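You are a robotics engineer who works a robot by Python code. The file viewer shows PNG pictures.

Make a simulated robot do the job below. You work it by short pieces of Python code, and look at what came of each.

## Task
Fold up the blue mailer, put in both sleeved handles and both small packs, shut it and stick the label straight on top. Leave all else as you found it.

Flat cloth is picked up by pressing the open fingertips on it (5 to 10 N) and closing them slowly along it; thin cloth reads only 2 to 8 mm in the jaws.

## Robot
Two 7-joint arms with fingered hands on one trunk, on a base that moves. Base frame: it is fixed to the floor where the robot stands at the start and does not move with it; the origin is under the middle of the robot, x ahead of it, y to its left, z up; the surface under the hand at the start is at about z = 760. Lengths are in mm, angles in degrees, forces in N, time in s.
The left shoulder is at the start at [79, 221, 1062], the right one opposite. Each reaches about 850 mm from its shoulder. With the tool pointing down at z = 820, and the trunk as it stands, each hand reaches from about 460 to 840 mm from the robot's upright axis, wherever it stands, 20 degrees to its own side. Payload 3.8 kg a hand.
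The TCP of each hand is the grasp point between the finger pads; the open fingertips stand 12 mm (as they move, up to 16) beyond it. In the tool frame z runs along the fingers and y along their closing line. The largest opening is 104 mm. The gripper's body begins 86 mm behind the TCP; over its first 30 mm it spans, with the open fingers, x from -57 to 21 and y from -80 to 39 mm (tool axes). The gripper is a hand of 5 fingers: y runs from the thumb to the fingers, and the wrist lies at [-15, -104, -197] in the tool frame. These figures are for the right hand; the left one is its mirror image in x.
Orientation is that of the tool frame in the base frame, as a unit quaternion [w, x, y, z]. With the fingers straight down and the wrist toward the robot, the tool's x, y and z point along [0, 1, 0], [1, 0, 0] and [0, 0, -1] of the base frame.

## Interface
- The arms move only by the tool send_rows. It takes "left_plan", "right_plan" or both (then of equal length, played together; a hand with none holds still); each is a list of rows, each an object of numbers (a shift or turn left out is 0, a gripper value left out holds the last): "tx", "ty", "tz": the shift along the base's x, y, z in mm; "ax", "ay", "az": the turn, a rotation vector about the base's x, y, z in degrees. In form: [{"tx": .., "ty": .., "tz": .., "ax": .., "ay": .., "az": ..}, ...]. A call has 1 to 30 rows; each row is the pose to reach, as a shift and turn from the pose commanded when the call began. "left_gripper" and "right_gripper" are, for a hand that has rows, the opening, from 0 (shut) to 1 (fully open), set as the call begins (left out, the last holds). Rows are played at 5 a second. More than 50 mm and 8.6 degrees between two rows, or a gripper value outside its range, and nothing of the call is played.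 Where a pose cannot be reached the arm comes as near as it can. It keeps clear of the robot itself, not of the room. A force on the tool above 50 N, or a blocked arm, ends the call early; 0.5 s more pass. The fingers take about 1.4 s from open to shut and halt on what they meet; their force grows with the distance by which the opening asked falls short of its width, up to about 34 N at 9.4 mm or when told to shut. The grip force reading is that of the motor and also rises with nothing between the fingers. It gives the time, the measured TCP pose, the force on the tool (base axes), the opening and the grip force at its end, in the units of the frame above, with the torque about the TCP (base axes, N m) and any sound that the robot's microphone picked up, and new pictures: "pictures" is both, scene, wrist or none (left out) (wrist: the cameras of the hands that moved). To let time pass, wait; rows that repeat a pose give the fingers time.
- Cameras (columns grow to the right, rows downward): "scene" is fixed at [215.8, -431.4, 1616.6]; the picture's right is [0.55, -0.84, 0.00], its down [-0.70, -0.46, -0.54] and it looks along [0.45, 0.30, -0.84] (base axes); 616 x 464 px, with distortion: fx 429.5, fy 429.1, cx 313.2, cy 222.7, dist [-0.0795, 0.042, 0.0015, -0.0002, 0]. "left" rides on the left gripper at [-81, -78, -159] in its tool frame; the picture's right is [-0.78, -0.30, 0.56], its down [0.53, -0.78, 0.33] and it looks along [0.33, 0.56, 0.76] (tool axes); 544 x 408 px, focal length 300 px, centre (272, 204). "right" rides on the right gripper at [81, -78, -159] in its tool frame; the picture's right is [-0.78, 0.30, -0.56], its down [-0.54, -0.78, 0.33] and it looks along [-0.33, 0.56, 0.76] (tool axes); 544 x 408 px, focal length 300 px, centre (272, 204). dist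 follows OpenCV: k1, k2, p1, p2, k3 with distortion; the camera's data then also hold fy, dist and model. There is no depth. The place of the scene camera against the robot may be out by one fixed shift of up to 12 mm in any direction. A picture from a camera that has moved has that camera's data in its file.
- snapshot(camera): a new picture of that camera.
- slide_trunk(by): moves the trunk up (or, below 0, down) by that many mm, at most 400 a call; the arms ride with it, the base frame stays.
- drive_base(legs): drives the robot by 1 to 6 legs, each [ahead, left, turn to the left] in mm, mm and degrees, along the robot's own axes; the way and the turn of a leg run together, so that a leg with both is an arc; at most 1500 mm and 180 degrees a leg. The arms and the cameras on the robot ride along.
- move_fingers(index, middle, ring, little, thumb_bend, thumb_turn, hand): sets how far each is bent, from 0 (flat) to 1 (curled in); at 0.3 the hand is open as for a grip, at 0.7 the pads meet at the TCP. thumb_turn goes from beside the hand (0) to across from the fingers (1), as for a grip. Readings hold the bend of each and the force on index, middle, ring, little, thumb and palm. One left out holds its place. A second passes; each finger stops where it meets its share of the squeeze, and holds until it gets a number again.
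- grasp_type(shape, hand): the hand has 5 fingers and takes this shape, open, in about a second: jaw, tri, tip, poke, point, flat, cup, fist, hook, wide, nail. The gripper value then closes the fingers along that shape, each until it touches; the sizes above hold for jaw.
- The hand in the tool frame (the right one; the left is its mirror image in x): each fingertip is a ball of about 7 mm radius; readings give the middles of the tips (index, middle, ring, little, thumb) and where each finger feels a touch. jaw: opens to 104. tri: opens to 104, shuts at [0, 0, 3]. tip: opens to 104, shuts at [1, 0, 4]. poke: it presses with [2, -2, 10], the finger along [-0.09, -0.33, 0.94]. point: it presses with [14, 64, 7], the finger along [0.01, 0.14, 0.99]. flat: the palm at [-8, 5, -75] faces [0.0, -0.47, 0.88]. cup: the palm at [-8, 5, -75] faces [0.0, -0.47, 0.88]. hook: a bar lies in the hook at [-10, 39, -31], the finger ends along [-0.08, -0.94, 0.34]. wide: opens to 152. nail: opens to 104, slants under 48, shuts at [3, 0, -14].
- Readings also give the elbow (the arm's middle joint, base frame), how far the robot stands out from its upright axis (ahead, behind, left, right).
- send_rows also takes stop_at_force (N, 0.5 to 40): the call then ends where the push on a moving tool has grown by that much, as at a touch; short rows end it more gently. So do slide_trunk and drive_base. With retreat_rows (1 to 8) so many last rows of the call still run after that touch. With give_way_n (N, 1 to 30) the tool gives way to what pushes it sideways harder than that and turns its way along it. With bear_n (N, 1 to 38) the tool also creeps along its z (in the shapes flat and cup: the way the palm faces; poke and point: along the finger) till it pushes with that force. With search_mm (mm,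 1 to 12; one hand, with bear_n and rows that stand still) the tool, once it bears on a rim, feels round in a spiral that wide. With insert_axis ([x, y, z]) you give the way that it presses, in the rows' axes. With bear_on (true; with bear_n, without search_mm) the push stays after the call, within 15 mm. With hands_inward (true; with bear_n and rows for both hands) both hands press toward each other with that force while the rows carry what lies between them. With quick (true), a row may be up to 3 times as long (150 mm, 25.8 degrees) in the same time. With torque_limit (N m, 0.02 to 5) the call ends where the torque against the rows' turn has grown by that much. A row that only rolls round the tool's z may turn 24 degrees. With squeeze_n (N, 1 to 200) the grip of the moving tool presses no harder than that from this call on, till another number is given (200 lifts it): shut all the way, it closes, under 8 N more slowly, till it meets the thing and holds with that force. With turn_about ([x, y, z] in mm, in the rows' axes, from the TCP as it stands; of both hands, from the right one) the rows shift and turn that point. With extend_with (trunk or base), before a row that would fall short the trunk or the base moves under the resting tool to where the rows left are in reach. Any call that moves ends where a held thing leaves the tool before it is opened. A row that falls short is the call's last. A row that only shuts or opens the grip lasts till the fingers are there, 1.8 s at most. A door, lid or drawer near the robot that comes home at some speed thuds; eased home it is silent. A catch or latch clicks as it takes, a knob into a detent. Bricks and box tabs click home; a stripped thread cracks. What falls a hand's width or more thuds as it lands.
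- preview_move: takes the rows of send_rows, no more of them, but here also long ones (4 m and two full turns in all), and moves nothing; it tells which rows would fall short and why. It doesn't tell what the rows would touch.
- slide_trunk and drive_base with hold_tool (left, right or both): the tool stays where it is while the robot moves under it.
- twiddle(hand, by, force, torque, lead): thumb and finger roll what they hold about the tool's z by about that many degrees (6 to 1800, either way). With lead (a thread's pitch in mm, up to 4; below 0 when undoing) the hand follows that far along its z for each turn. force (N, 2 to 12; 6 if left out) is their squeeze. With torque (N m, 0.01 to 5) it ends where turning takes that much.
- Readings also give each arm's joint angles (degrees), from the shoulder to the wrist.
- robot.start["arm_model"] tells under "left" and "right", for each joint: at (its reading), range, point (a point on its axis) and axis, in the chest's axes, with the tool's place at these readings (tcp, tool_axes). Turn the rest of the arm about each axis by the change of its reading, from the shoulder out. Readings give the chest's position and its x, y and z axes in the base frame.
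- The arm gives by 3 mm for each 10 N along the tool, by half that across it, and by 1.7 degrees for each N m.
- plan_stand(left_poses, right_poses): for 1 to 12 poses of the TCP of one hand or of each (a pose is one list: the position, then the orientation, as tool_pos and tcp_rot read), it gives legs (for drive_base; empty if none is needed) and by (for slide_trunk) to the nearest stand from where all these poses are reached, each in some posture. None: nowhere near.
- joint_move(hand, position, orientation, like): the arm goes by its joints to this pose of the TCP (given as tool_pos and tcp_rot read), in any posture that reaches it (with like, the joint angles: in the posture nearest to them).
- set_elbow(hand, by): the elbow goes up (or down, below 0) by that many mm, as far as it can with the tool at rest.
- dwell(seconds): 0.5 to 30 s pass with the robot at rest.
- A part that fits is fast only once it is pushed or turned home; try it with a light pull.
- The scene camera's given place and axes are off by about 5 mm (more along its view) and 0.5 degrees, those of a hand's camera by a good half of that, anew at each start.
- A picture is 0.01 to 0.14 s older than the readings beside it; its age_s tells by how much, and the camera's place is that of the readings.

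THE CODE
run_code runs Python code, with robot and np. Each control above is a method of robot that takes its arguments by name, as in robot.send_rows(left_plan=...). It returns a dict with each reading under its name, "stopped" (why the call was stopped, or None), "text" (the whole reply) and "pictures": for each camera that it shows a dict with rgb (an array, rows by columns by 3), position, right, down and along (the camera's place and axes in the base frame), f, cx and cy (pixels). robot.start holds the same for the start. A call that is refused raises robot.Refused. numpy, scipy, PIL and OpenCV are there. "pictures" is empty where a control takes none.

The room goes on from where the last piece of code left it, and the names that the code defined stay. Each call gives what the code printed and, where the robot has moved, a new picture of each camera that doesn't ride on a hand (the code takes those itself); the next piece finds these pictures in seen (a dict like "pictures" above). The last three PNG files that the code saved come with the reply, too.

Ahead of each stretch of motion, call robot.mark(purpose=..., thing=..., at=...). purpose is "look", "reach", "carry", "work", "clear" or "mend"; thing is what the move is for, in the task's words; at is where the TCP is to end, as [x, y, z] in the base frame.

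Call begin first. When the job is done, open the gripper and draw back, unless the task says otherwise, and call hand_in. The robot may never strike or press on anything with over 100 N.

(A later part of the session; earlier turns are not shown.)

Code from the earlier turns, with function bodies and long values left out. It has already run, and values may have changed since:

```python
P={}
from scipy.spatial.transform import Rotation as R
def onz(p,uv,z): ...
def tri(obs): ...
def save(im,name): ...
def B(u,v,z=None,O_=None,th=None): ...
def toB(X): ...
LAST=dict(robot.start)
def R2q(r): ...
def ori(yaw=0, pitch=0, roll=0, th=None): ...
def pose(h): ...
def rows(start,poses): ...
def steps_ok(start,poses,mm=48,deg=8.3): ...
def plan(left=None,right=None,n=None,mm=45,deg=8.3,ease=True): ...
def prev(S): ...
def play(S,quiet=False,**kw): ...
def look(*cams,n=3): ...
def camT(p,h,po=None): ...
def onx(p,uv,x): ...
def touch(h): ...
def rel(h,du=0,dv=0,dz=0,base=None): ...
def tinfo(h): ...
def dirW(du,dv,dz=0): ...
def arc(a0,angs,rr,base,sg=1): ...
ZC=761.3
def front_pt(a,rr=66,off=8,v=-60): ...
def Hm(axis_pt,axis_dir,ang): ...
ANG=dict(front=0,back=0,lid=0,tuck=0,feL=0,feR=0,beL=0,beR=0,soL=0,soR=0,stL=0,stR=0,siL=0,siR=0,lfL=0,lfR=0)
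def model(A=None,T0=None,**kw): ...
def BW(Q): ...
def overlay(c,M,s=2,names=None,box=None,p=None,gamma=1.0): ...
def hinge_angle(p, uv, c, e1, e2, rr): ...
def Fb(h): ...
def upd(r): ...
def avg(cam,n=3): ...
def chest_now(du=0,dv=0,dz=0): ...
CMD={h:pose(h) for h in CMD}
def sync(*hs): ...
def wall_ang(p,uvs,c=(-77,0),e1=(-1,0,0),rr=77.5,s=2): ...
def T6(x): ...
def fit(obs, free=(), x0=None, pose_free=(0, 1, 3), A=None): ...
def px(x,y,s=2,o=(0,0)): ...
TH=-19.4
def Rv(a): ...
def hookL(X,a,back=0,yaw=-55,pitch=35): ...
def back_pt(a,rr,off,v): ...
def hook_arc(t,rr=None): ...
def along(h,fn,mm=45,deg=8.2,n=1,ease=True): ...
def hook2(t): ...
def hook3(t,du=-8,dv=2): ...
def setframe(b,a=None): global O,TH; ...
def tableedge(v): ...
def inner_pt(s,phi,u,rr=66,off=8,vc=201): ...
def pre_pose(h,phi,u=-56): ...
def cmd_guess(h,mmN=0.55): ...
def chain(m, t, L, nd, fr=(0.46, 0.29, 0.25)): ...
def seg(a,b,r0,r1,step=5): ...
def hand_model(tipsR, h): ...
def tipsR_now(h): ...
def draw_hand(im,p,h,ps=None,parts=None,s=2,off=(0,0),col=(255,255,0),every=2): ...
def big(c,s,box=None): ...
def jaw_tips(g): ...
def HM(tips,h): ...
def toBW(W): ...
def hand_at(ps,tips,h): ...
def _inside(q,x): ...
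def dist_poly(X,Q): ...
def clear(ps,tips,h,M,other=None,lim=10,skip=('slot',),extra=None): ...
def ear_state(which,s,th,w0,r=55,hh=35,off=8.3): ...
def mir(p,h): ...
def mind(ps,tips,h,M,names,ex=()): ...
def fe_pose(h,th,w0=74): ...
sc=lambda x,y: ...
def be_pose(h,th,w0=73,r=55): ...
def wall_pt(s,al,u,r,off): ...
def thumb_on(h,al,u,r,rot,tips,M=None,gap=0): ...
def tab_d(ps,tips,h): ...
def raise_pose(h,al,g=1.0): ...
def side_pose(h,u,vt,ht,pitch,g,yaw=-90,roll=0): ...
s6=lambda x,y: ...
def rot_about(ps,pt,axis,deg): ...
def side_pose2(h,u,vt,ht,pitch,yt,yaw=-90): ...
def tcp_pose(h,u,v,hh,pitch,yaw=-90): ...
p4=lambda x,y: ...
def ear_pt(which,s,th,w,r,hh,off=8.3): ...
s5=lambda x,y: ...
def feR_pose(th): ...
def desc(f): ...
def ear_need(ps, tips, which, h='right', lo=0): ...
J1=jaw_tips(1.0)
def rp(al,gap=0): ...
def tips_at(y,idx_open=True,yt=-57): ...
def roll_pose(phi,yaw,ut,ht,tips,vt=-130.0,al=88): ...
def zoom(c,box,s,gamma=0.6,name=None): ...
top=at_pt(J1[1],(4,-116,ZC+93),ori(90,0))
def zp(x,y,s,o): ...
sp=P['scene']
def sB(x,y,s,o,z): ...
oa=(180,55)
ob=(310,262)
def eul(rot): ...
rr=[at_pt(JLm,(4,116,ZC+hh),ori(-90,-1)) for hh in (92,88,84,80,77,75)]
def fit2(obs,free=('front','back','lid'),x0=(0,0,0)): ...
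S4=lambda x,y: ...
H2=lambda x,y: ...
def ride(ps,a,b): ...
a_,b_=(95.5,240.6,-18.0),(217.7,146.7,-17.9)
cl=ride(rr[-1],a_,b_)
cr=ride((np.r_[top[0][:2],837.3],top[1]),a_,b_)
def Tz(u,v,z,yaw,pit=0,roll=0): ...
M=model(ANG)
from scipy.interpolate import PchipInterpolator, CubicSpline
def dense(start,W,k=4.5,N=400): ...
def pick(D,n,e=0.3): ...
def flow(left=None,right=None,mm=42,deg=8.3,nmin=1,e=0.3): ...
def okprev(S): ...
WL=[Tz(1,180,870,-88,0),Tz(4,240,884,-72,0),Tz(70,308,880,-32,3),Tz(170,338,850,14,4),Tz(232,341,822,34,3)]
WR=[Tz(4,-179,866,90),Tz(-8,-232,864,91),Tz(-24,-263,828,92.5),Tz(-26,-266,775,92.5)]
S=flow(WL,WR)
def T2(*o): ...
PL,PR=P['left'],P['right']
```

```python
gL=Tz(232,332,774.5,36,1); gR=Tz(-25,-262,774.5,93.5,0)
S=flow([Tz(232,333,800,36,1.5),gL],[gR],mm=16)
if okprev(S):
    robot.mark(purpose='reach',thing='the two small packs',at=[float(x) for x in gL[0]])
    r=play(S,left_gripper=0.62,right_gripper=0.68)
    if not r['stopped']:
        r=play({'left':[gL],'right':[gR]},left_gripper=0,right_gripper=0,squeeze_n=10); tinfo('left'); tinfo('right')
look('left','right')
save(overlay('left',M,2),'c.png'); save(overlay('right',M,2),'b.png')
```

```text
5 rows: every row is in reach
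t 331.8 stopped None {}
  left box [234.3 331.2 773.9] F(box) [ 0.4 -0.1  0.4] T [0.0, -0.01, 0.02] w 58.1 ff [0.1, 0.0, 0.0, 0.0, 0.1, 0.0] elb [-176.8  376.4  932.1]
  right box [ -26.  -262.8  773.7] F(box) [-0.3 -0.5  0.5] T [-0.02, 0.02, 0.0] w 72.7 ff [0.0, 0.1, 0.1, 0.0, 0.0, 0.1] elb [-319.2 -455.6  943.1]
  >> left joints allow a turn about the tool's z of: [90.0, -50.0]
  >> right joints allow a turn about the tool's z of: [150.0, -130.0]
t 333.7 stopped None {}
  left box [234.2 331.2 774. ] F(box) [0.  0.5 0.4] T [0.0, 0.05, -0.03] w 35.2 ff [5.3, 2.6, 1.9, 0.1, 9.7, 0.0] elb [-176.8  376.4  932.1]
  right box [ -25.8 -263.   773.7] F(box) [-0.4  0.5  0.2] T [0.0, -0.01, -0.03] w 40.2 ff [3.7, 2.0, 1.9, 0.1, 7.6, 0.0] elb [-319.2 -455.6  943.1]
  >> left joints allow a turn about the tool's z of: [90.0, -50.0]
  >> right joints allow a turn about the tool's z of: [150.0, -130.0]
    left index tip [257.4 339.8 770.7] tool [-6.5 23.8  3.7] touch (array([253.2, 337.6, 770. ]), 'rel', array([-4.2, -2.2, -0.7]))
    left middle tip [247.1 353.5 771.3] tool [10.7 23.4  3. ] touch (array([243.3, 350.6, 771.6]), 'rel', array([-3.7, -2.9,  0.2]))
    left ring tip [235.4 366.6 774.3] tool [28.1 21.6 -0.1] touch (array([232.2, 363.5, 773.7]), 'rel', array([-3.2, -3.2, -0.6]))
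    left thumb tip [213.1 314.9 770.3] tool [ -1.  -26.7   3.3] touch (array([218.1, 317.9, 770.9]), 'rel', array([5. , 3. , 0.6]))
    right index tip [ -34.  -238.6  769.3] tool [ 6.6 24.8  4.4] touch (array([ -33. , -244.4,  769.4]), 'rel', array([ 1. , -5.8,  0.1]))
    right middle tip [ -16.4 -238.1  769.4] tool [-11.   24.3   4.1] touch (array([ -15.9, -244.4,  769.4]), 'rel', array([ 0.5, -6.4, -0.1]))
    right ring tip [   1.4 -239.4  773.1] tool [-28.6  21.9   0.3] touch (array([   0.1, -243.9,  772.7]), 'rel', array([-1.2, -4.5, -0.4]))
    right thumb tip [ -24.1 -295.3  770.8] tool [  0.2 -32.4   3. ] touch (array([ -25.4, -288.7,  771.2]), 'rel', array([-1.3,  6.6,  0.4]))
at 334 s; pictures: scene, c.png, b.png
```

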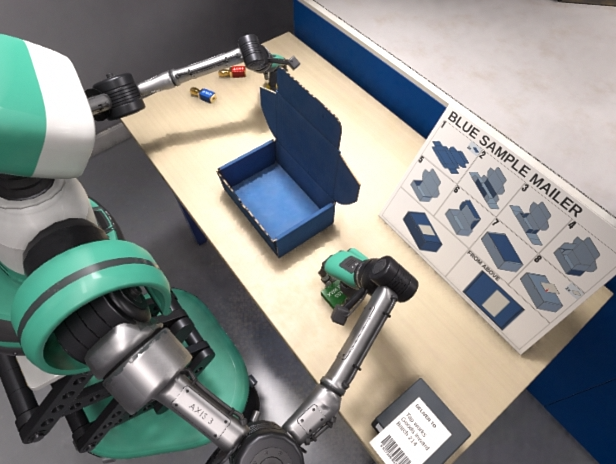

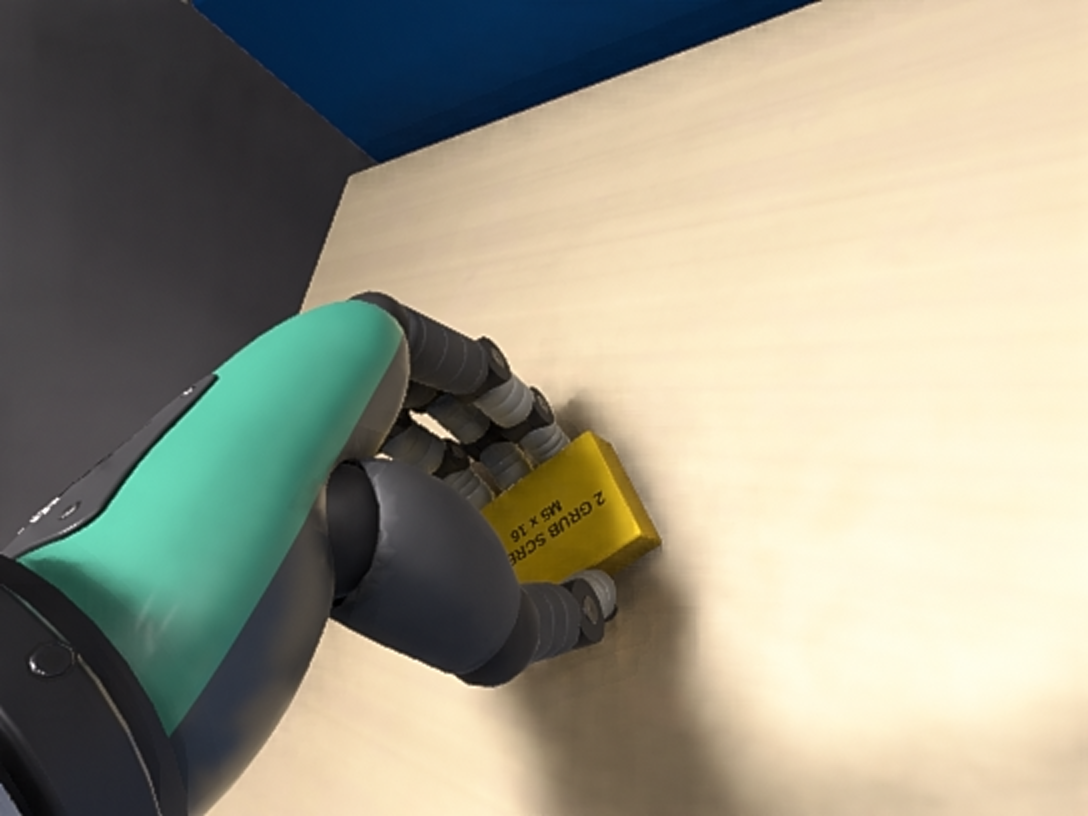

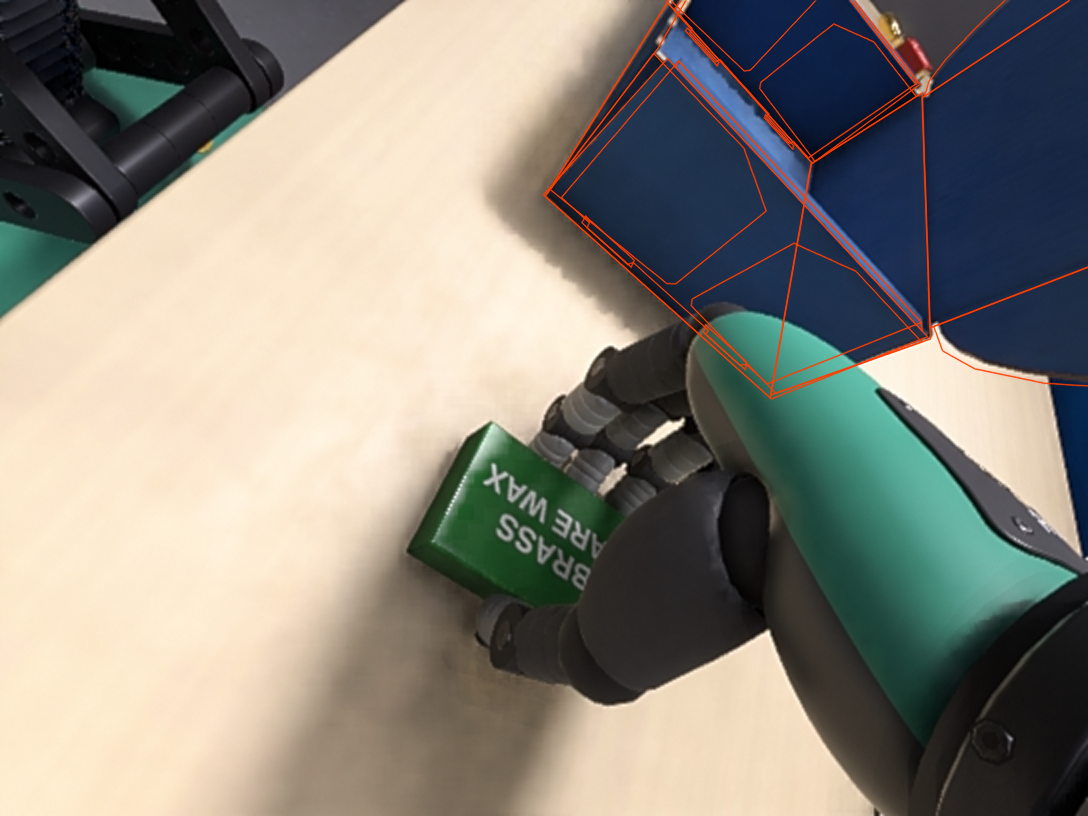

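```python
tL=tipsR_now('left'); tR=tipsR_now('right')
pR=Tz(-16.5,-42,776,0,0)
WR=[Tz(-25,-256,812,91),Tz(-22,-205,872,72),Tz(-16,-115,880,38),Tz(-14,-55,852,12),Tz(-16,-43,812,2),pR]
WL=[Tz(230,331,805,35,1),Tz(170,325,855,27,1),Tz(70,300,876,14,0),Tz(-10,240,878,2,0)]
S=flow(WL,WR)
def packpts(ps,c,hx,hy): return np.array([toB(ps[0]+ps[1].apply([c[0]+a*hx,c[1]+b*hy,13])) for a in(-1,1) for b in (-1,1)])
for a,b in zip(S['left'],S['right']):
    q=packpts(b,(-4,-3.5),35,23)
    print(toB(a[0]),clear(a,tL,'left',M,lim=22),'|',toB(b[0]),clear(b,tR,'right',M,lim=16),'pack v %.0f..%.0f u %.0f..%.0f h %.0f'%(q[:,1].min(),q[:,1].max(),q[:,0].min(),q[:,0].max(),q[:,2].min()-ZC))
okprev(S)
```

```text
[231.5 331.6 790.5] table:thumb 19 | [ -25.  -258.7  800.5]  pack v -286..-238 u -57..15 h 26
[229.1 330.8 808.9]  | [ -24.8 -250.9  825.1]  pack v -278..-231 u -56..14 h 51
[218.9 329.9 824.9]  | [ -24.1 -238.2  846. ]  pack v -269..-216 u -58..17 h 72
[203.2 328.9 837.8]  | [ -23.1 -221.9  863.2]  pack v -256..-196 u -59..19 h 89
[185.3 327.3 848.3]  | [ -21.9 -202.8  872.4]  pack v -240..-174 u -60..21 h 98
[164.7 324.  856.9]  | [ -20.5 -182.5  875.5]  pack v -224..-151 u -60..23 h 101
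[144.3 319.8 863.4]  | [ -18.9 -161.1  877.9]  pack v -205..-128 u -59..24 h 104
[122.6 315.  868.8]  | [ -17.5 -140.4  879.3]  pack v -186..-105 u -58..25 h 105
[100.7 309.5 872.9]  | [ -16.2 -119.7  880. ]  pack v -167..-83 u -56..24 h 106
[ 79.9 303.4 875.4]  | [-15.1 -99.5 878. ]  pack v -147..-63 u -54..22 h 104
[ 59.6 295.7 876.4]  | [-14.  -80.2 871.1]  pack v -127..-44 u -51..20 h 97
[ 41.2 285.4 877.1]  | [-13.5 -63.5 860.6]  pack v -108..-28 u -48..16 h 86
[ 25.6 273.9 877.5]  | [-14.4 -52.3 847.6]  pack v -95..-18 u -46..12 h 73
[ 11.9 261.9 877.8]  | [-15.5 -45.2 827.4]  pack v -86..-13 u -44..7 h 53
[  0.3 250.7 878. ]  | [-16.2 -42.5 802.1] front:thumb 15 pack v -82..-11 u -43..4 h 28
[-10. 240. 878.]  | [-16.5 -42.  776. ] base:index 2 front:thumb 9 table:index 4 pack v -81..-11 u -43..3 h 2
16 rows: every row is in reach
at 334 s; pictures: scene
```

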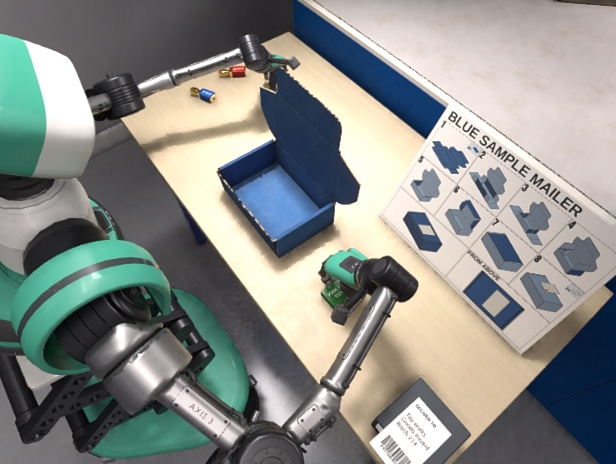

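```python
def soft(S,hs,dz=8):
    for h in S:
        last=S[h][-1]
        if h in hs: S[h]=S[h][:-1]+[(last[0]+np.array([0,0,dz]),last[1]),last]
        else: S[h]=S[h]+[last]
    return S
S=soft(S,('right',))
robot.mark(purpose='carry',thing='the two small packs into the mailer',at=[float(x) for x in pR[0]])
r=play(S); tinfo('right')
look('scene','left','right')
save(overlay('left',M,2),'c.png'); save(overlay('right',M,2,gamma=0.7),'b.png')
```

```text
t 337.6 stopped None {}
  left box [ -8.7 240.2 877.5] F(box) [-1.   0.3  0. ] T [-0.02, 0.01, 0.01] w 34.0 ff [5.2, 2.9, 2.1, 0.0, 10.3, 0.0] elb [-297.2  497.3  955.3]
  right box [-16.6 -43.6 776.7] F(box) [ 0.8 -0.4  1.9] T [0.0, -0.02, 0.02] w 37.3 ff [5.1, 3.2, 2.2, 0.0, 9.7, 0.0] elb [-230.6 -353.8  872.8]
  >> left joints allow a turn about the tool's z of: [220.0, -110.0]
  >> right joints allow a turn about the tool's z of: [20.0, -240.0]
    right index tip [  7.4 -38.7 772.5] tool [ 4.9 24.   4.2] touch (array([  2.6, -37.9, 773.4]), 'rel', array([-4.8,  0.8,  0.9]))
    right middle tip [  6.5 -55.  772.9] tool [-11.4  23.1   3.7] touch (array([  1.5, -54.3, 773.1]), 'rel', array([-5. ,  0.7,  0.2]))
    right ring tip [  5.2 -71.7 776.2] tool [-28.1  21.8   0.3] touch (array([  1. , -71.8, 776.5]), 'rel', array([-4.2, -0.1,  0.2]))
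    right thumb tip [-48.7 -43.1 773.9] tool [  0.5 -32.1   2.9] touch (array([-42.8, -43.3, 773.5]), 'rel', array([ 5.9, -0.2, -0.4]))
at 338 s; pictures: scene, c.png, b.png
```

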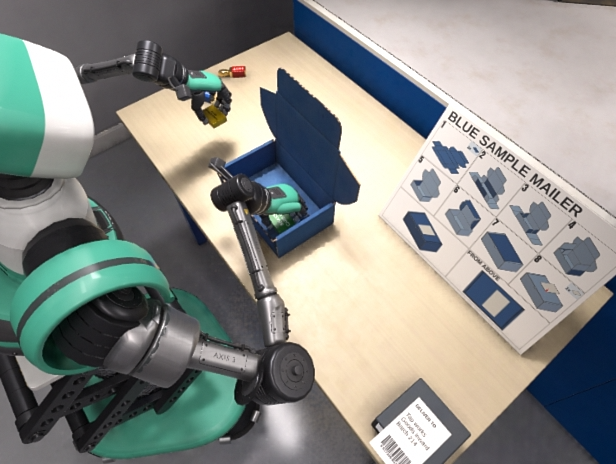

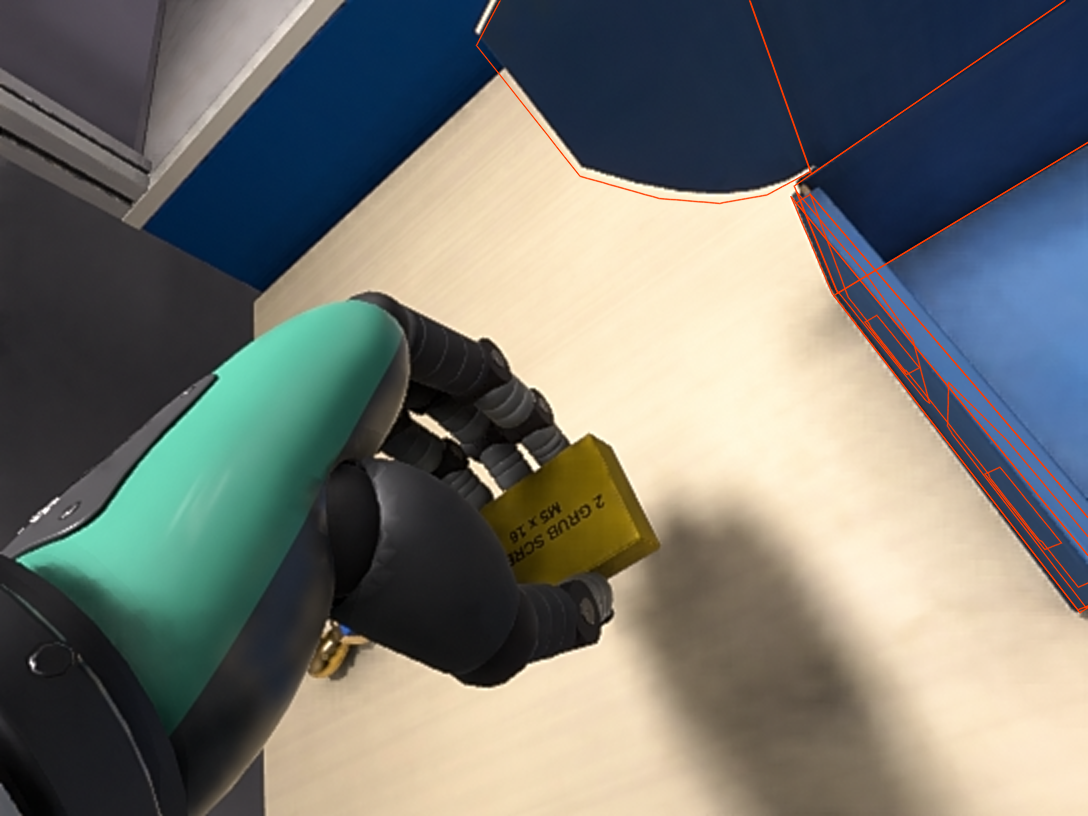

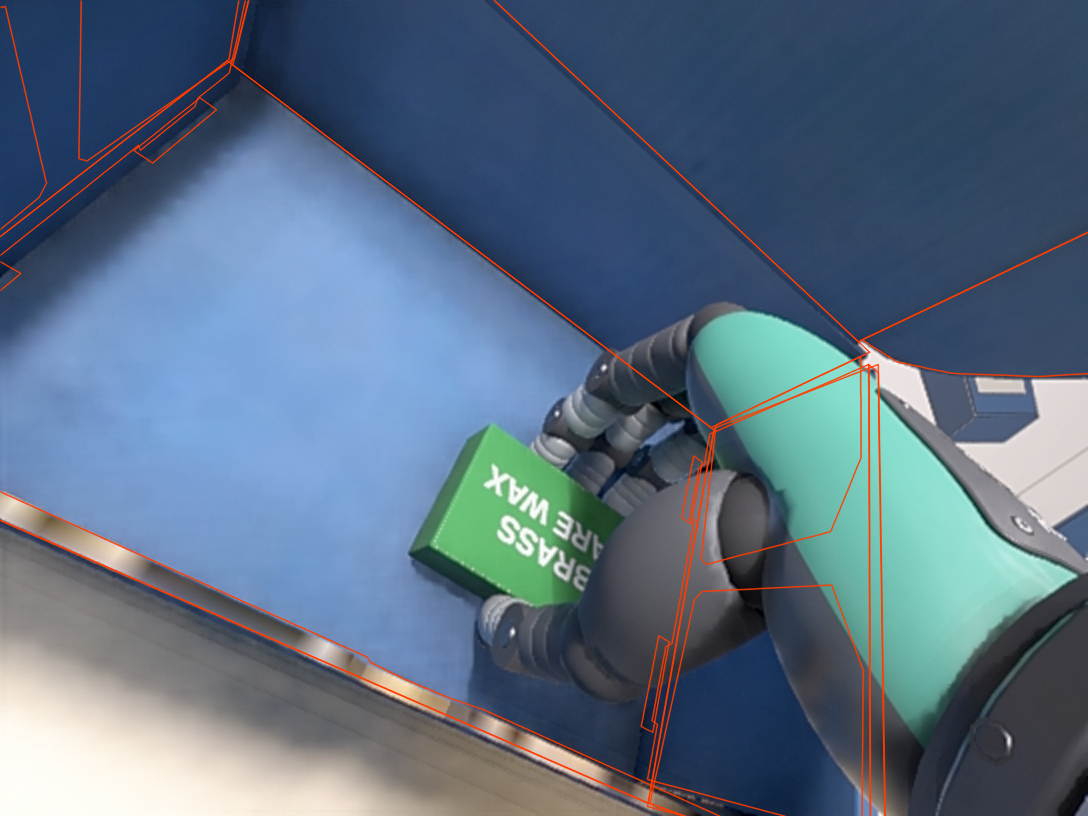

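```python
def hs_rot(h,alpha,beta=0,tilt=0):
    # flat hand upright: fingers toward the back, toed in by alpha, dipped by beta, palm inward
    s=1 if h=='right' else -1
    a,b=np.radians(alpha),np.radians(beta)
    f=np.array([np.cos(a)*np.cos(b),s*np.sin(a)*np.cos(b),-np.sin(b)]); n=np.array([-np.sin(a),s*np.cos(a),0.]); 
    if tilt: n=R.from_rotvec(-s*np.radians(tilt)*f).apply(n)
    y=0.882*f-0.471*n; z=0.471*f+0.882*n; x=np.cross(y,z)
    return R.from_euler('z',TH,degrees=True)*R.from_matrix(np.array([x,y,z]).T)
print(np.degrees((hs_rot('right',17,20)*ori(0,0,0).inv()).as_rotvec()), np.degrees((ori(0,0,90)*ori(0,0,0).inv()).as_rotvec()))
tL=tipsR_now('left'); tR=jaw_tips(0.56)
pL=Tz(-19.5,37,776,0,0)
waitR=(B(20,-290,930),hs_rot('right',17,20))
def slerp(a,b,t): return R.from_rotvec(t*(b*a.inv()).as_rotvec())*a
r0=CMD['right'][1]
WR=[Tz(-16,-43,815,0),(B(-12,-70,868),slerp(r0,waitR[1],0.15)),(B(0,-170,905),slerp(r0,waitR[1],0.55)),waitR]
WL=[Tz(-14,170,880,1),Tz(-17,85,874,0),Tz(-19,42,835,0),Tz(-19.5,37,805,0),pL]
S=flow(WL,WR)
S=soft(S,('left',))
for a,b in zip(S['left'],S['right']):
    q=packpts(a,(5,-1.5),29,20)
    print(toB(a[0]),clear(a,tL,'left',M,other=hand_at(b,tR,'right'),lim=25),'pack v %.0f..%.0f h %.0f'%(q[:,1].min(),q[:,1].max(),q[:,2].min()-ZC),'|',toB(b[0]),clear(b,tR,'right',M,lim=16))
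okprev(S)
```

```text
[ 78.4 -21.7 -22.7] [ 84.8 -30.1   0. ]
[-11.  225.  878.9]  pack v 200..260 h 105 | [-16.2 -42.5 804.7] front:thumb 10
[-12.  208.6 879.5]  pack v 184..243 h 105 | [-15.3 -47.  833.5] 
[-13.  190.2 879.9]  pack v 166..225 h 106 | [-13.6 -58.3 855. ] 
[-14.  169.8 880. ]  pack v 145..204 h 106 | [-11.5 -74.  871.1] 
[-14.9 148.  879.6]  pack v 124..182 h 105 | [ -9.  -94.4 882.5] 
[-15.6 125.9 878.4]  pack v 102..160 h 104 | [  -6.5 -117.1  890.9] 
[-16.4 102.5 876.3]  pack v 79..137 h 102 | [  -3.7 -141.3  897.6] 
[-17.2  80.5 872.9]  pack v 56..114 h 99 | [  -0.6 -166.   903.9] 
[-18.   60.8 860.9]  pack v 37..95 h 87 | [   3.  -190.6  910.4] 
[-18.7  46.9 845. ] stL:little 24 siL:little 24 pack v 23..81 h 71 | [   6.7 -213.9  916.1] 
[-19.2  39.6 825.8] front:thumb 21 pack v 16..74 h 52 | [  10.3 -236.   920.9] 
[-19.5  37.  807.5] front:thumb 15 pack v 13..71 h 33 | [  13.8 -256.1  924.8] 
[-19.5  37.  791.1] base:index 17 front:thumb 10 table:index 19 pack v 13..71 h 17 | [  17.  -274.1  927.8] 
[-19.5  37.  784. ] base:index 10 front:thumb 8 stL:little 25 siL:little 25 table:index 12 pack v 13..71 h 10 | [  20. -290.  930.] 
[-19.5  37.  776. ] base:index 2 front:thumb 6 stL:little 24 siL:little 24 table:index 4 pack v 13..71 h 2 | [  20. -290.  930.] 
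15 rows: every row is in reach
at 338 s; pictures: scene
```

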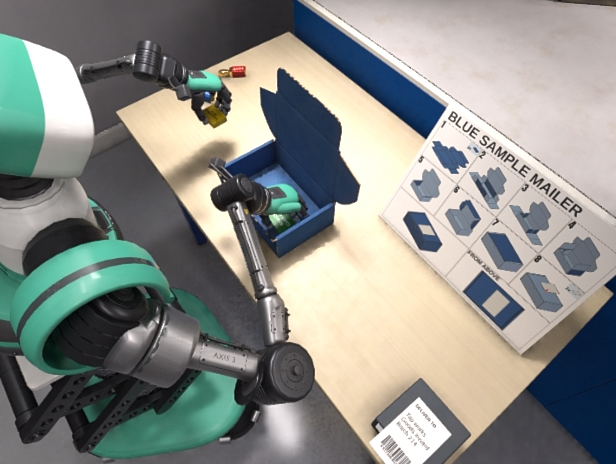

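```python
S['right']=[CMD['right']]+S['right'][:-1]
robot.mark(purpose='carry',thing='the yellow small pack into the mailer',at=[float(x) for x in pL[0]])
r=play(S,right_gripper=0.56); tinfo('left')
look('scene','left','right',n=5)
save(overlay('left',M,2,gamma=0.7),'c.png'); save(overlay('right',M,2,gamma=0.7),'b.png')
zoom('scene',(180,55,260,115),14,0.9,'a.png')
```

```text
t 341.1 stopped None {}
  left box [-18.8  36.4 777.4] F(box) [0.3 0.9 2.6] T [-0.01, -0.02, -0.02] w 34.0 ff [5.2, 2.8, 1.7, 0.0, 9.9, 0.0] elb [-202.9  357.3  878.3]
  right box [  19.4 -290.1  928.9] F(box) [-0.6  0.7 -0.1] T [-0.03, -0.01, -0.03] w 60.6 ff [0.1, 0.0, 0.0, 0.0, 0.0, 0.1] elb [-396.2 -377.7  832.2]
  >> left joints allow a turn about the tool's z of: [240.0, -20.0]
  >> right joints allow a turn about the tool's z of: [130.0, -140.0]
    left index tip [  4.2  30.6 772.8] tool [-5.7 23.   4.5] touch (array([  0.1,  30.1, 772.8]), 'rel', array([-4.1, -0.5,  0. ]))
    left middle tip [  4.6  47.  774.3] tool [10.7 23.4  3. ] touch (array([ -0.5,  47.8, 774.6]), 'rel', array([-5.1,  0.7,  0.3]))
    left ring tip [  2.1  63.3 777.3] tool [26.9 20.8  0. ] touch (array([ -1.5,  63.7, 778. ]), 'rel', array([-3.6,  0.4,  0.7]))
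    left thumb tip [-45.7  35.8 774.5] tool [ -0.6 -26.9   3. ] touch (array([-40.8,  36.8, 774.3]), 'rel', array([ 4.9,  1. , -0.2]))
at 341 s; pictures: scene, c.png, b.png, a.png
```

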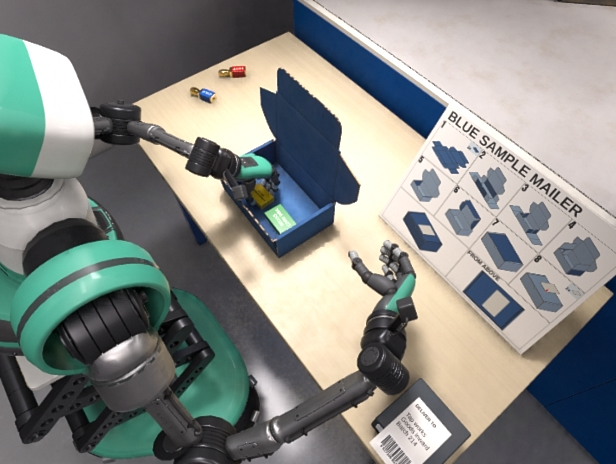

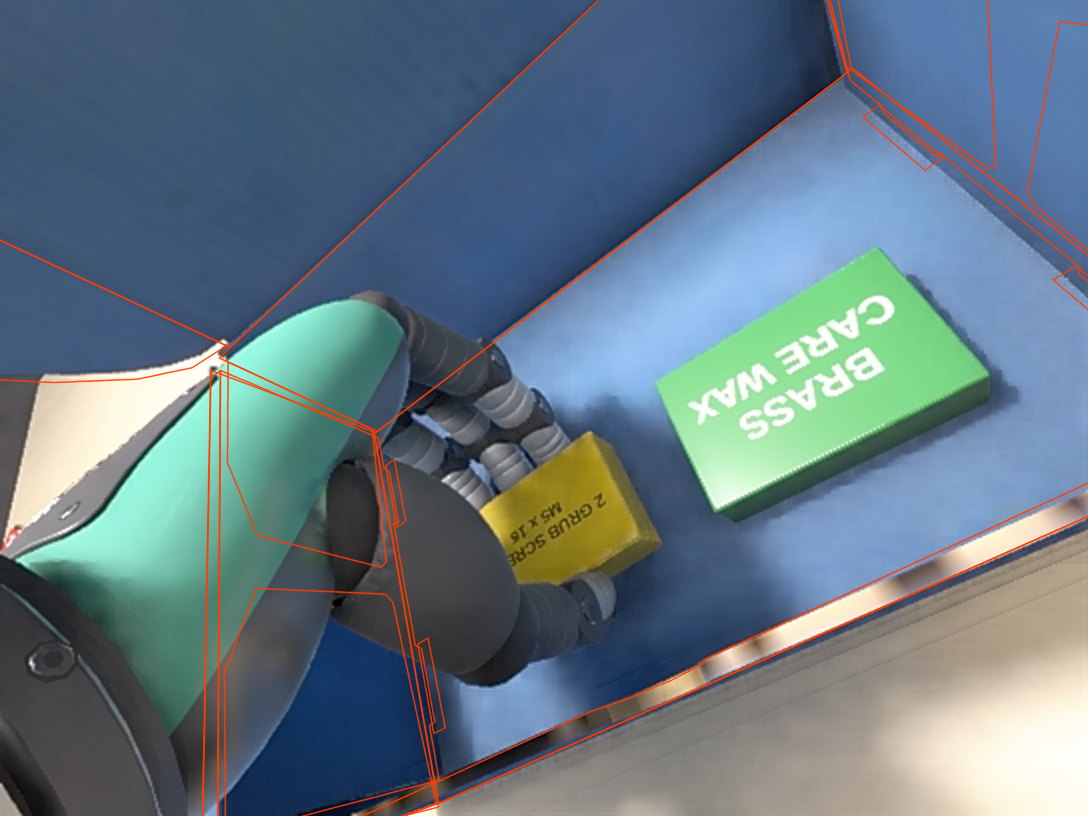

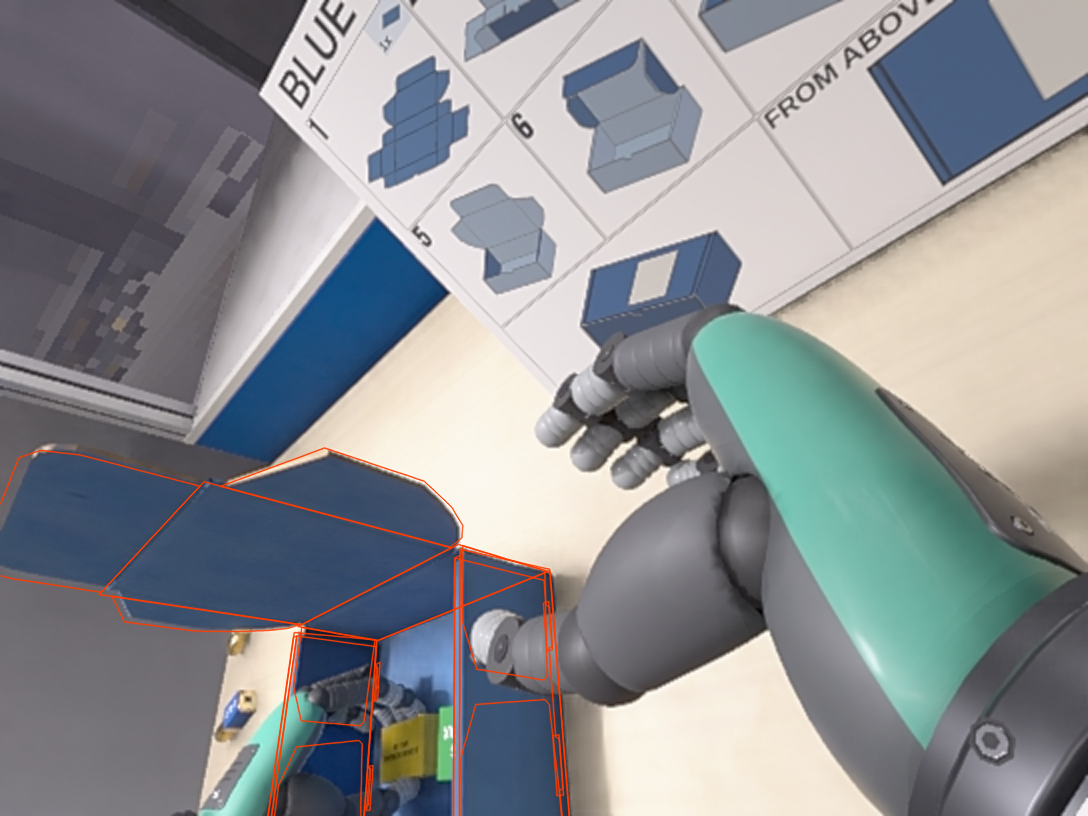

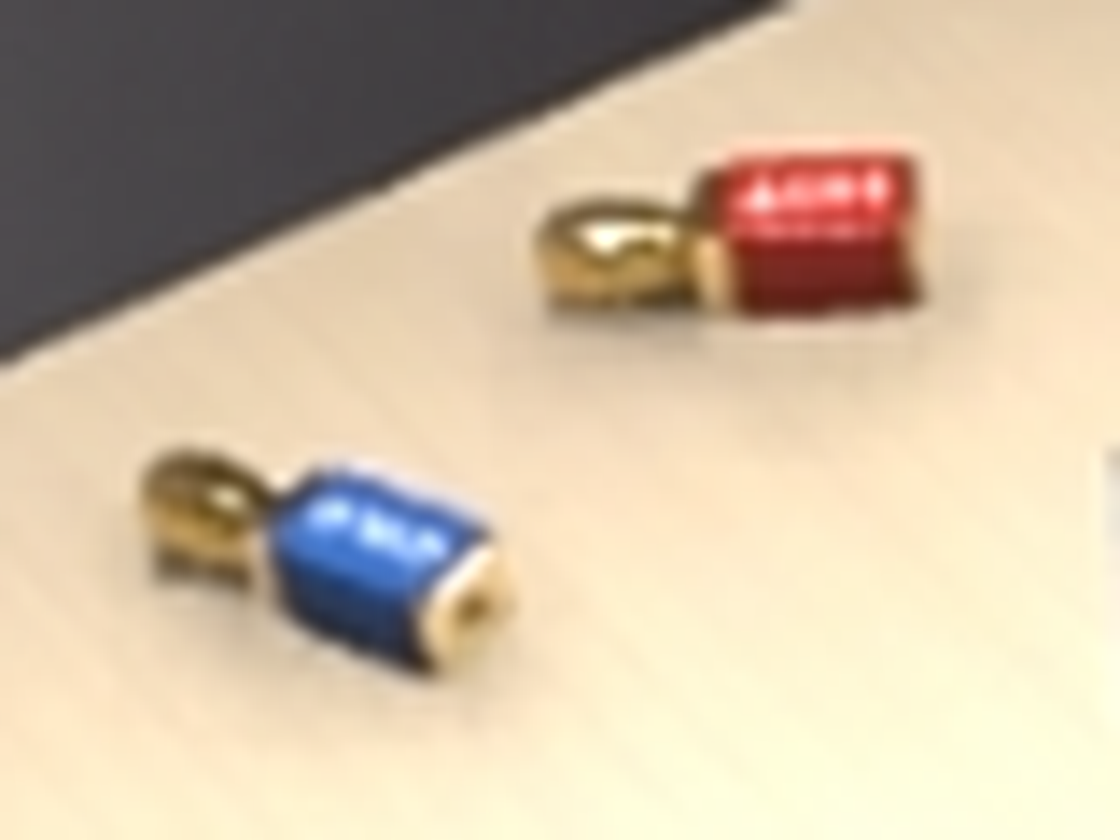

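```python
sp=P['scene']; od=(180,55)
for z in (783,787,791):
    print(z,'cold',[sB(x,y,14,od,z)[:2] for x,y in ((272,538),(330,465),(493,538),(420,598))],'hot',[sB(x,y,14,od,z)[:2] for x,y in ((730,238),(727,158),(912,155),(908,232))])
print('bot cold',[sB(x,y,14,od,760.7)[:2] for x,y in ((288,622),(428,678))],'hot',[sB(x,y,14,od,760.7)[:2] for x,y in ((742,318),(922,305))])
print('knob tips',sB(140,490,14,od,774),sB(533,250,14,od,774),'ends',sB(475,607,14,od,774))
for z in (783,787,791): print(z,[toB(onz(PL,zp(x,y,12,(140,295)),z))[:2] for x,y in ((447,480),(352,240),(590,290))])
print('bot',[toB(onz(PL,zp(x,y,12,(140,295)),760.7))[:2] for x,y in ((660,495),(775,352))],'tip',toB(onz(PL,zp(215,808,12,(140,295)),774)))
print('green',[toB(onz(P['left'],H2(x,y),776.5))[:2] for x,y in ((656,381),(878,247),(989,374),(719,512))],toB(onz(P['left'],H2(989,401),762.7)))
```

```text
783 cold [array([ 38.7, 449.5]), array([ 59.4, 462.4]), array([ 75. , 421.1]), array([ 53.9, 414.1])] hot [array([164., 475.]), array([177.7, 499.2]), array([210.2, 475.1]), array([195.5, 453. ])]
787 cold [array([ 37.1, 444.7]), array([ 57.7, 457.5]), array([ 73.2, 416.5]), array([ 52.3, 409.6])] hot [array([161.8, 470.1]), array([175.4, 494.2]), array([207.7, 470.3]), array([193.1, 448.3])]
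791 cold [array([ 35.5, 440. ]), array([ 56. , 452.7]), array([ 71.5, 411.8]), array([ 50.6, 405. ])] hot [array([159.6, 465.2]), array([173.1, 489.2]), array([205.3, 465.4]), array([190.8, 443.5])]
bot cold [array([ 37.5, 450.3]), array([ 52.3, 416.8])] hot [array([164.1, 476.7]), array([197.6, 456.2])]
knob tips [ 27.5 491.1 774. ] [132.9 509.  774. ] ends [ 65.3 414.9 774. ]
783 [array([162.8, 470.3]), array([176.8, 491.6]), array([179. , 460.4])]
787 [array([163.7, 465.2]), array([177.3, 486.1]), array([179.5, 455.5])]
791 [array([164.5, 460.2]), array([177.8, 480.6]), array([180. , 450.6])]
bot [array([163.2, 471.4]), array([176.3, 462.6])] tip [132.1 498.  774. ]
green [array([  4.7, -13.1]), array([  1.6, -84. ]), array([-43.8, -82.3]), array([-41.8, -11.5])] [-45.2 -81.4 762.7]
at 341 s; pictures: none, as the robot has not moved
```

```python
tL=jaw_tips(0.52)
hov=Tz(182,473,812,54,7)
WL=[Tz(-19,38,815,0),Tz(-15,62,868,2),Tz(0,190,880,14,2),Tz(75,350,866,34,4),Tz(160,455,836,50,6),hov]
S=flow(WL,None,mm=45)
S['left']=[CMD['left']]+S['left']
print([ (np.round(toB(a[0])[1]),clear(a,tL,'left',M,lim=12)) for a in S['left'] if clear(a,tL,'left',M,lim=12)])
for pit in (10,14,18):
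    for u in (33,36,39): print(pit,u,clear(Tz(u,-58,779,0,pit),jaw_tips(0.36),'left',M,lim=12))
if okprev(S):
    robot.mark(purpose='reach',thing='the hot sleeved handle',at=[float(x) for x in hov[0]])
    r=play(S,left_gripper=0.52)
    look('scene','left',n=5)
    save(overlay('left',M,2,gamma=0.9),'c.png')
```

```text
[(np.float64(37.0), 'base:middle 3 front:thumb 6 table:middle 4'), (np.float64(38.0), 'front:thumb 9')]
10 33 base:thumb 2 back:middle -5 lid:ring 2 table:thumb 4
10 36 base:thumb 2 back:middle -8 lid:ring -0 table:thumb 4
10 39 base:thumb 2 back:middle -9 lid:ring -3 table:thumb 4
14 33 base:thumb 0 back:middle -3 lid:middle 3 table:thumb 2
14 36 base:thumb 0 back:middle -6 lid:ring 1 table:thumb 2
14 39 base:thumb 0 back:middle -9 lid:ring -2 table:thumb 2
18 33 base:thumb -1 back:middle -1 lid:middle 5 table:thumb 0
18 36 base:thumb -1 back:middle -4 lid:middle 2 table:thumb 0
18 39 base:thumb -1 back:middle -7 lid:middle -0 table:thumb 0
16 rows: every row is in reach
t 345.8 stopped None {}
  left box [182.3 473.6 810.5] F(box) [ 0.8 -0.1 -0.2] T [0.01, 0.03, -0.03] w 53.4 ff [0.0, 0.0, 0.0, 0.0, 0.1, 0.0] elb [-222.9  444.4  947.4]
  right box [  19.3 -290.5  929.2] F(box) [ 0.8 -0.1 -0.5] T [0.01, 0.03, 0.01] w 60.6 ff [0.1, 0.0, 0.1, 0.1, 0.0, 0.0] elb [-399.5 -376.3  831.4]
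  >> left joints allow a turn about the tool's z of: [110.0, -60.0]
at 346 s; pictures: scene, c.png
```

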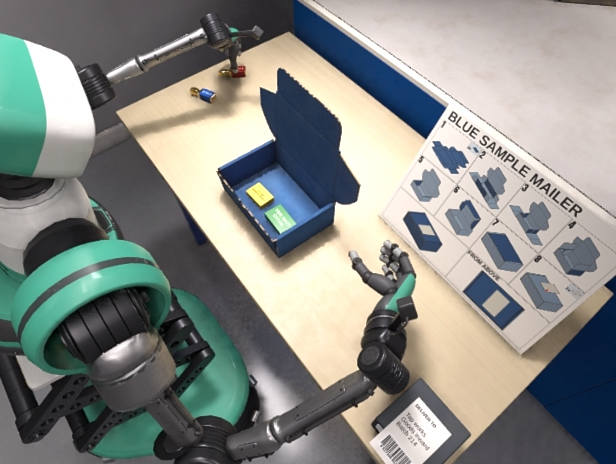

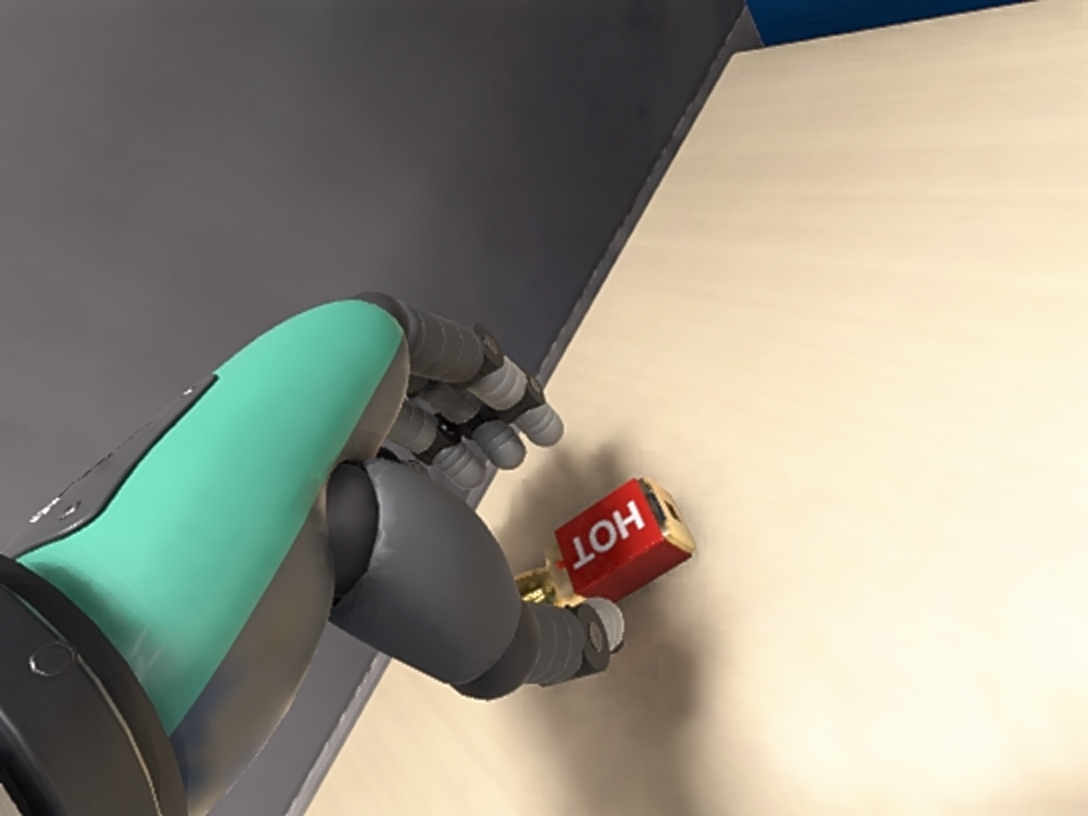

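```python
PL=P['left']
for z in (781,784,787):
    q=np.array([toB(onz(PL,H2(x,y),z))[:2] for x,y in ((638,478),(555,528),(574,592),(664,538))]); d=q[0]+q[3]-q[1]-q[2]
    print(z,q.tolist() and np.round(q,1).tolist(),'c',q.mean(0),'w',np.linalg.norm(q[0]-q[3]).round(1),'L',(np.linalg.norm(d)/2).round(1),'yaw',np.degrees(np.arctan2(d[1],d[0]))+90)
print(toB(onz(PL,H2(690,556),760.7)))
for pit in (16,19,22):
    for u in (30,32,34): print(pit,u,clear(Tz(u,-58,781,0,pit),jaw_tips(0.22),'left',M,lim=12),'|',clear(Tz(u,-58,781,0,pit),jaw_tips(0.31),'left',M,lim=12))
print(HM(jaw_tips(0.22),'left')['middle'][::2])
im=overlay('left',M,2); 
draw_hand(im,PL,'left'); save(im,'c.png')
```

```text
781 [[208.6, 474.0], [177.5, 496.5], [162.2, 474.8], [194.3, 453.4]] c [185.6 474.7] w 25.2 L 38.5 yaw 55.23648389717093
784 [[208.3, 471.9], [177.7, 494.0], [162.7, 472.6], [194.2, 451.6]] c [185.7 472.6] w 24.7 L 37.8 yaw 55.23648389717108
787 [[208.0, 469.8], [177.9, 491.6], [163.2, 470.5], [194.1, 449.9]] c [185.8 470.4] w 24.3 L 37.2 yaw 55.23648389717084
[193.5 452.8 760.7]
16 30 base:thumb 3 back:middle 7 lid:middle 10 table:thumb 5 | base:thumb 2 back:middle 3 lid:middle 7 table:thumb 4
16 32 base:thumb 3 back:middle 5 lid:middle 8 table:thumb 5 | base:thumb 2 back:middle 1 lid:middle 5 table:thumb 4
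16 34 base:thumb 3 back:middle 3 lid:middle 6 table:thumb 5 | base:thumb 2 back:middle -1 lid:middle 3 table:thumb 4
19 30 base:thumb 2 back:middle 8 lid:middle 12 table:thumb 4 | base:thumb 1 back:middle 4 lid:middle 9 table:thumb 2
19 32 base:thumb 2 back:middle 6 lid:middle 10 table:thumb 4 | base:thumb 1 back:middle 2 lid:middle 7 table:thumb 2
19 34 base:thumb 2 back:middle 4 lid:middle 8 table:thumb 4 | base:thumb 1 back:middle 0 lid:middle 5 table:thumb 2
22 30 base:thumb 2 back:middle 9 table:thumb 3 | base:thumb -0 back:middle 6 lid:middle 11 table:thumb 1
22 32 base:thumb 2 back:middle 7 lid:middle 12 table:thumb 3 | base:thumb -0 back:middle 4 lid:middle 9 table:thumb 1
22 34 base:thumb 2 back:middle 5 lid:middle 10 table:thumb 3 | base:thumb -0 back:middle 2 lid:middle 7 table:thumb 1
[[  9.   30.  -80.   10. ]
 [  9.2  33.8 -70.6   9.8]
 [  9.4  37.5 -61.2   9.6]
 [  9.6  41.3 -51.8   9.3]
 [  9.8  45.  -42.4   9.1]
 [  9.9  46.9 -37.7   9. ]
 [ 10.2  43.6 -26.7   8.6]
 [ 10.5  40.3 -15.7   8.2]
 [ 10.6  38.7 -10.2   8. ]
 [ 10.8  28.6  -3.1   7.7]
 [ 11.   18.4   4.    7.3]]
at 346 s; pictures: c.png
```

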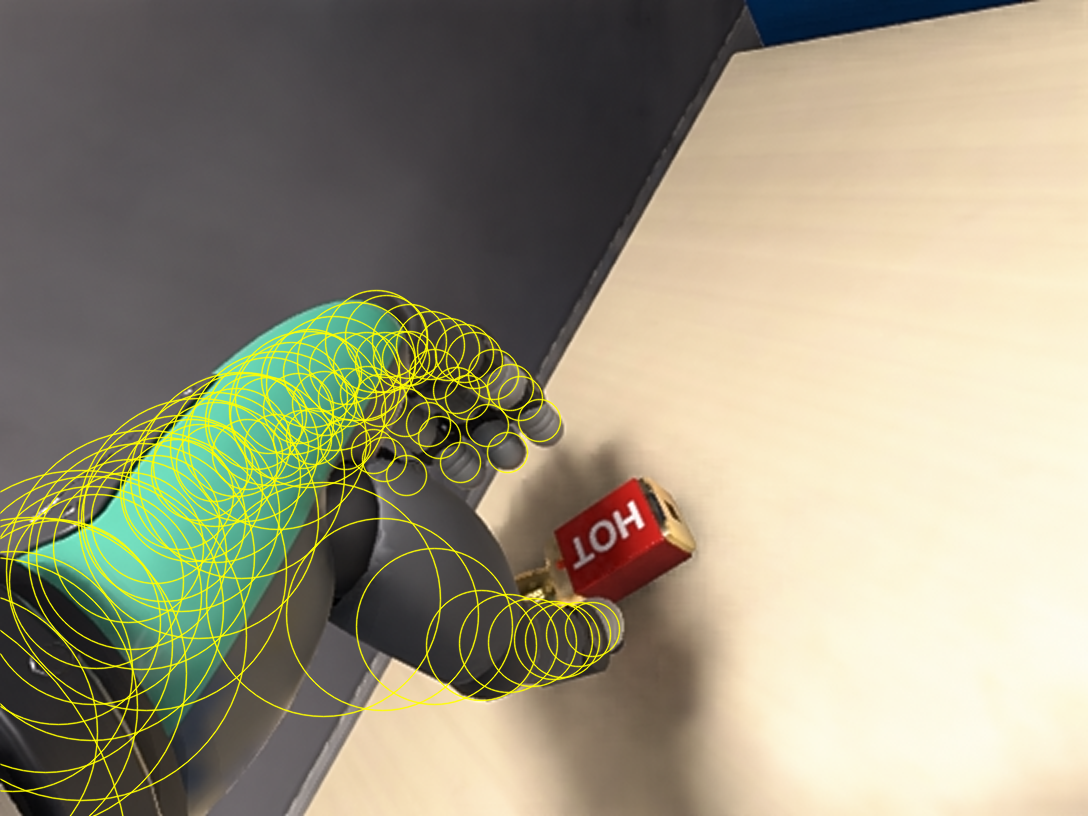

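```python
gH=Tz(181.6,477,777.8,55.2,8.5)
S=flow([gH],None,mm=14)
robot.mark(purpose='reach',thing='the hot sleeved handle',at=[float(x) for x in gH[0]])
r=play(S,quiet=True)
if not r['stopped']:
    r=play({'left':[gH]},left_gripper=0,squeeze_n=18); tinfo('left'); print(LAST['left_fingertips'])
look('left'); save(overlay('left',M,2),'c.png')
```

```text
t 348.4 stopped None {}
  left box [182.3 476.  776.4] F(box) [-1.2  0.1 -1.1] T [-0.02, 0.01, 0.03] w 22.6 ff [4.8, 2.4, 1.7, 0.1, 9.2, 0.0] elb [-227.3  438.2  931.9]
  right box [  19.4 -290.5  929.5] F(box) [-0.1  1.2 -0.1] T [0.01, 0.03, 0.01] w 60.6 ff [0.0, 0.1, 0.1, 0.0, 0.0, 0.1] elb [-396.7 -377.6  832.8]
  >> left joints allow a turn about the tool's z of: [110.0, -60.0]
    left index tip [197.2 486.7 774.8] tool [-6.  16.9  4. ] touch (array([194.3, 483.4, 775. ]), 'rel', array([-2.9, -3.3,  0.2]))
    left middle tip [182.7 496.4 775. ] tool [11.4 16.5  3.8] touch (array([180.4, 492. , 774.9]), 'rel', array([-2.4, -4.4, -0.1]))
    left ring tip [167.3 502.7 777.6] tool [27.7 13.2  0.7] touch (array([167.8, 498.1, 777.5]), 'rel', array([ 0.6, -4.6, -0.1]))
    left thumb tip [170.4 458.8 770.9] tool [ -0.2 -21.5   2.5] touch (array([173.9, 464.9, 770.3]), 'rel', array([ 3.4,  6.1, -0.6]))
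[[-6.0, 16.9, 4.0], [11.4, 16.5, 3.8], [27.7, 13.2, 0.7], [42.2, 14.5, -11.8], [-0.2, -21.5, 2.5]]
at 348 s; pictures: scene, c.png
```

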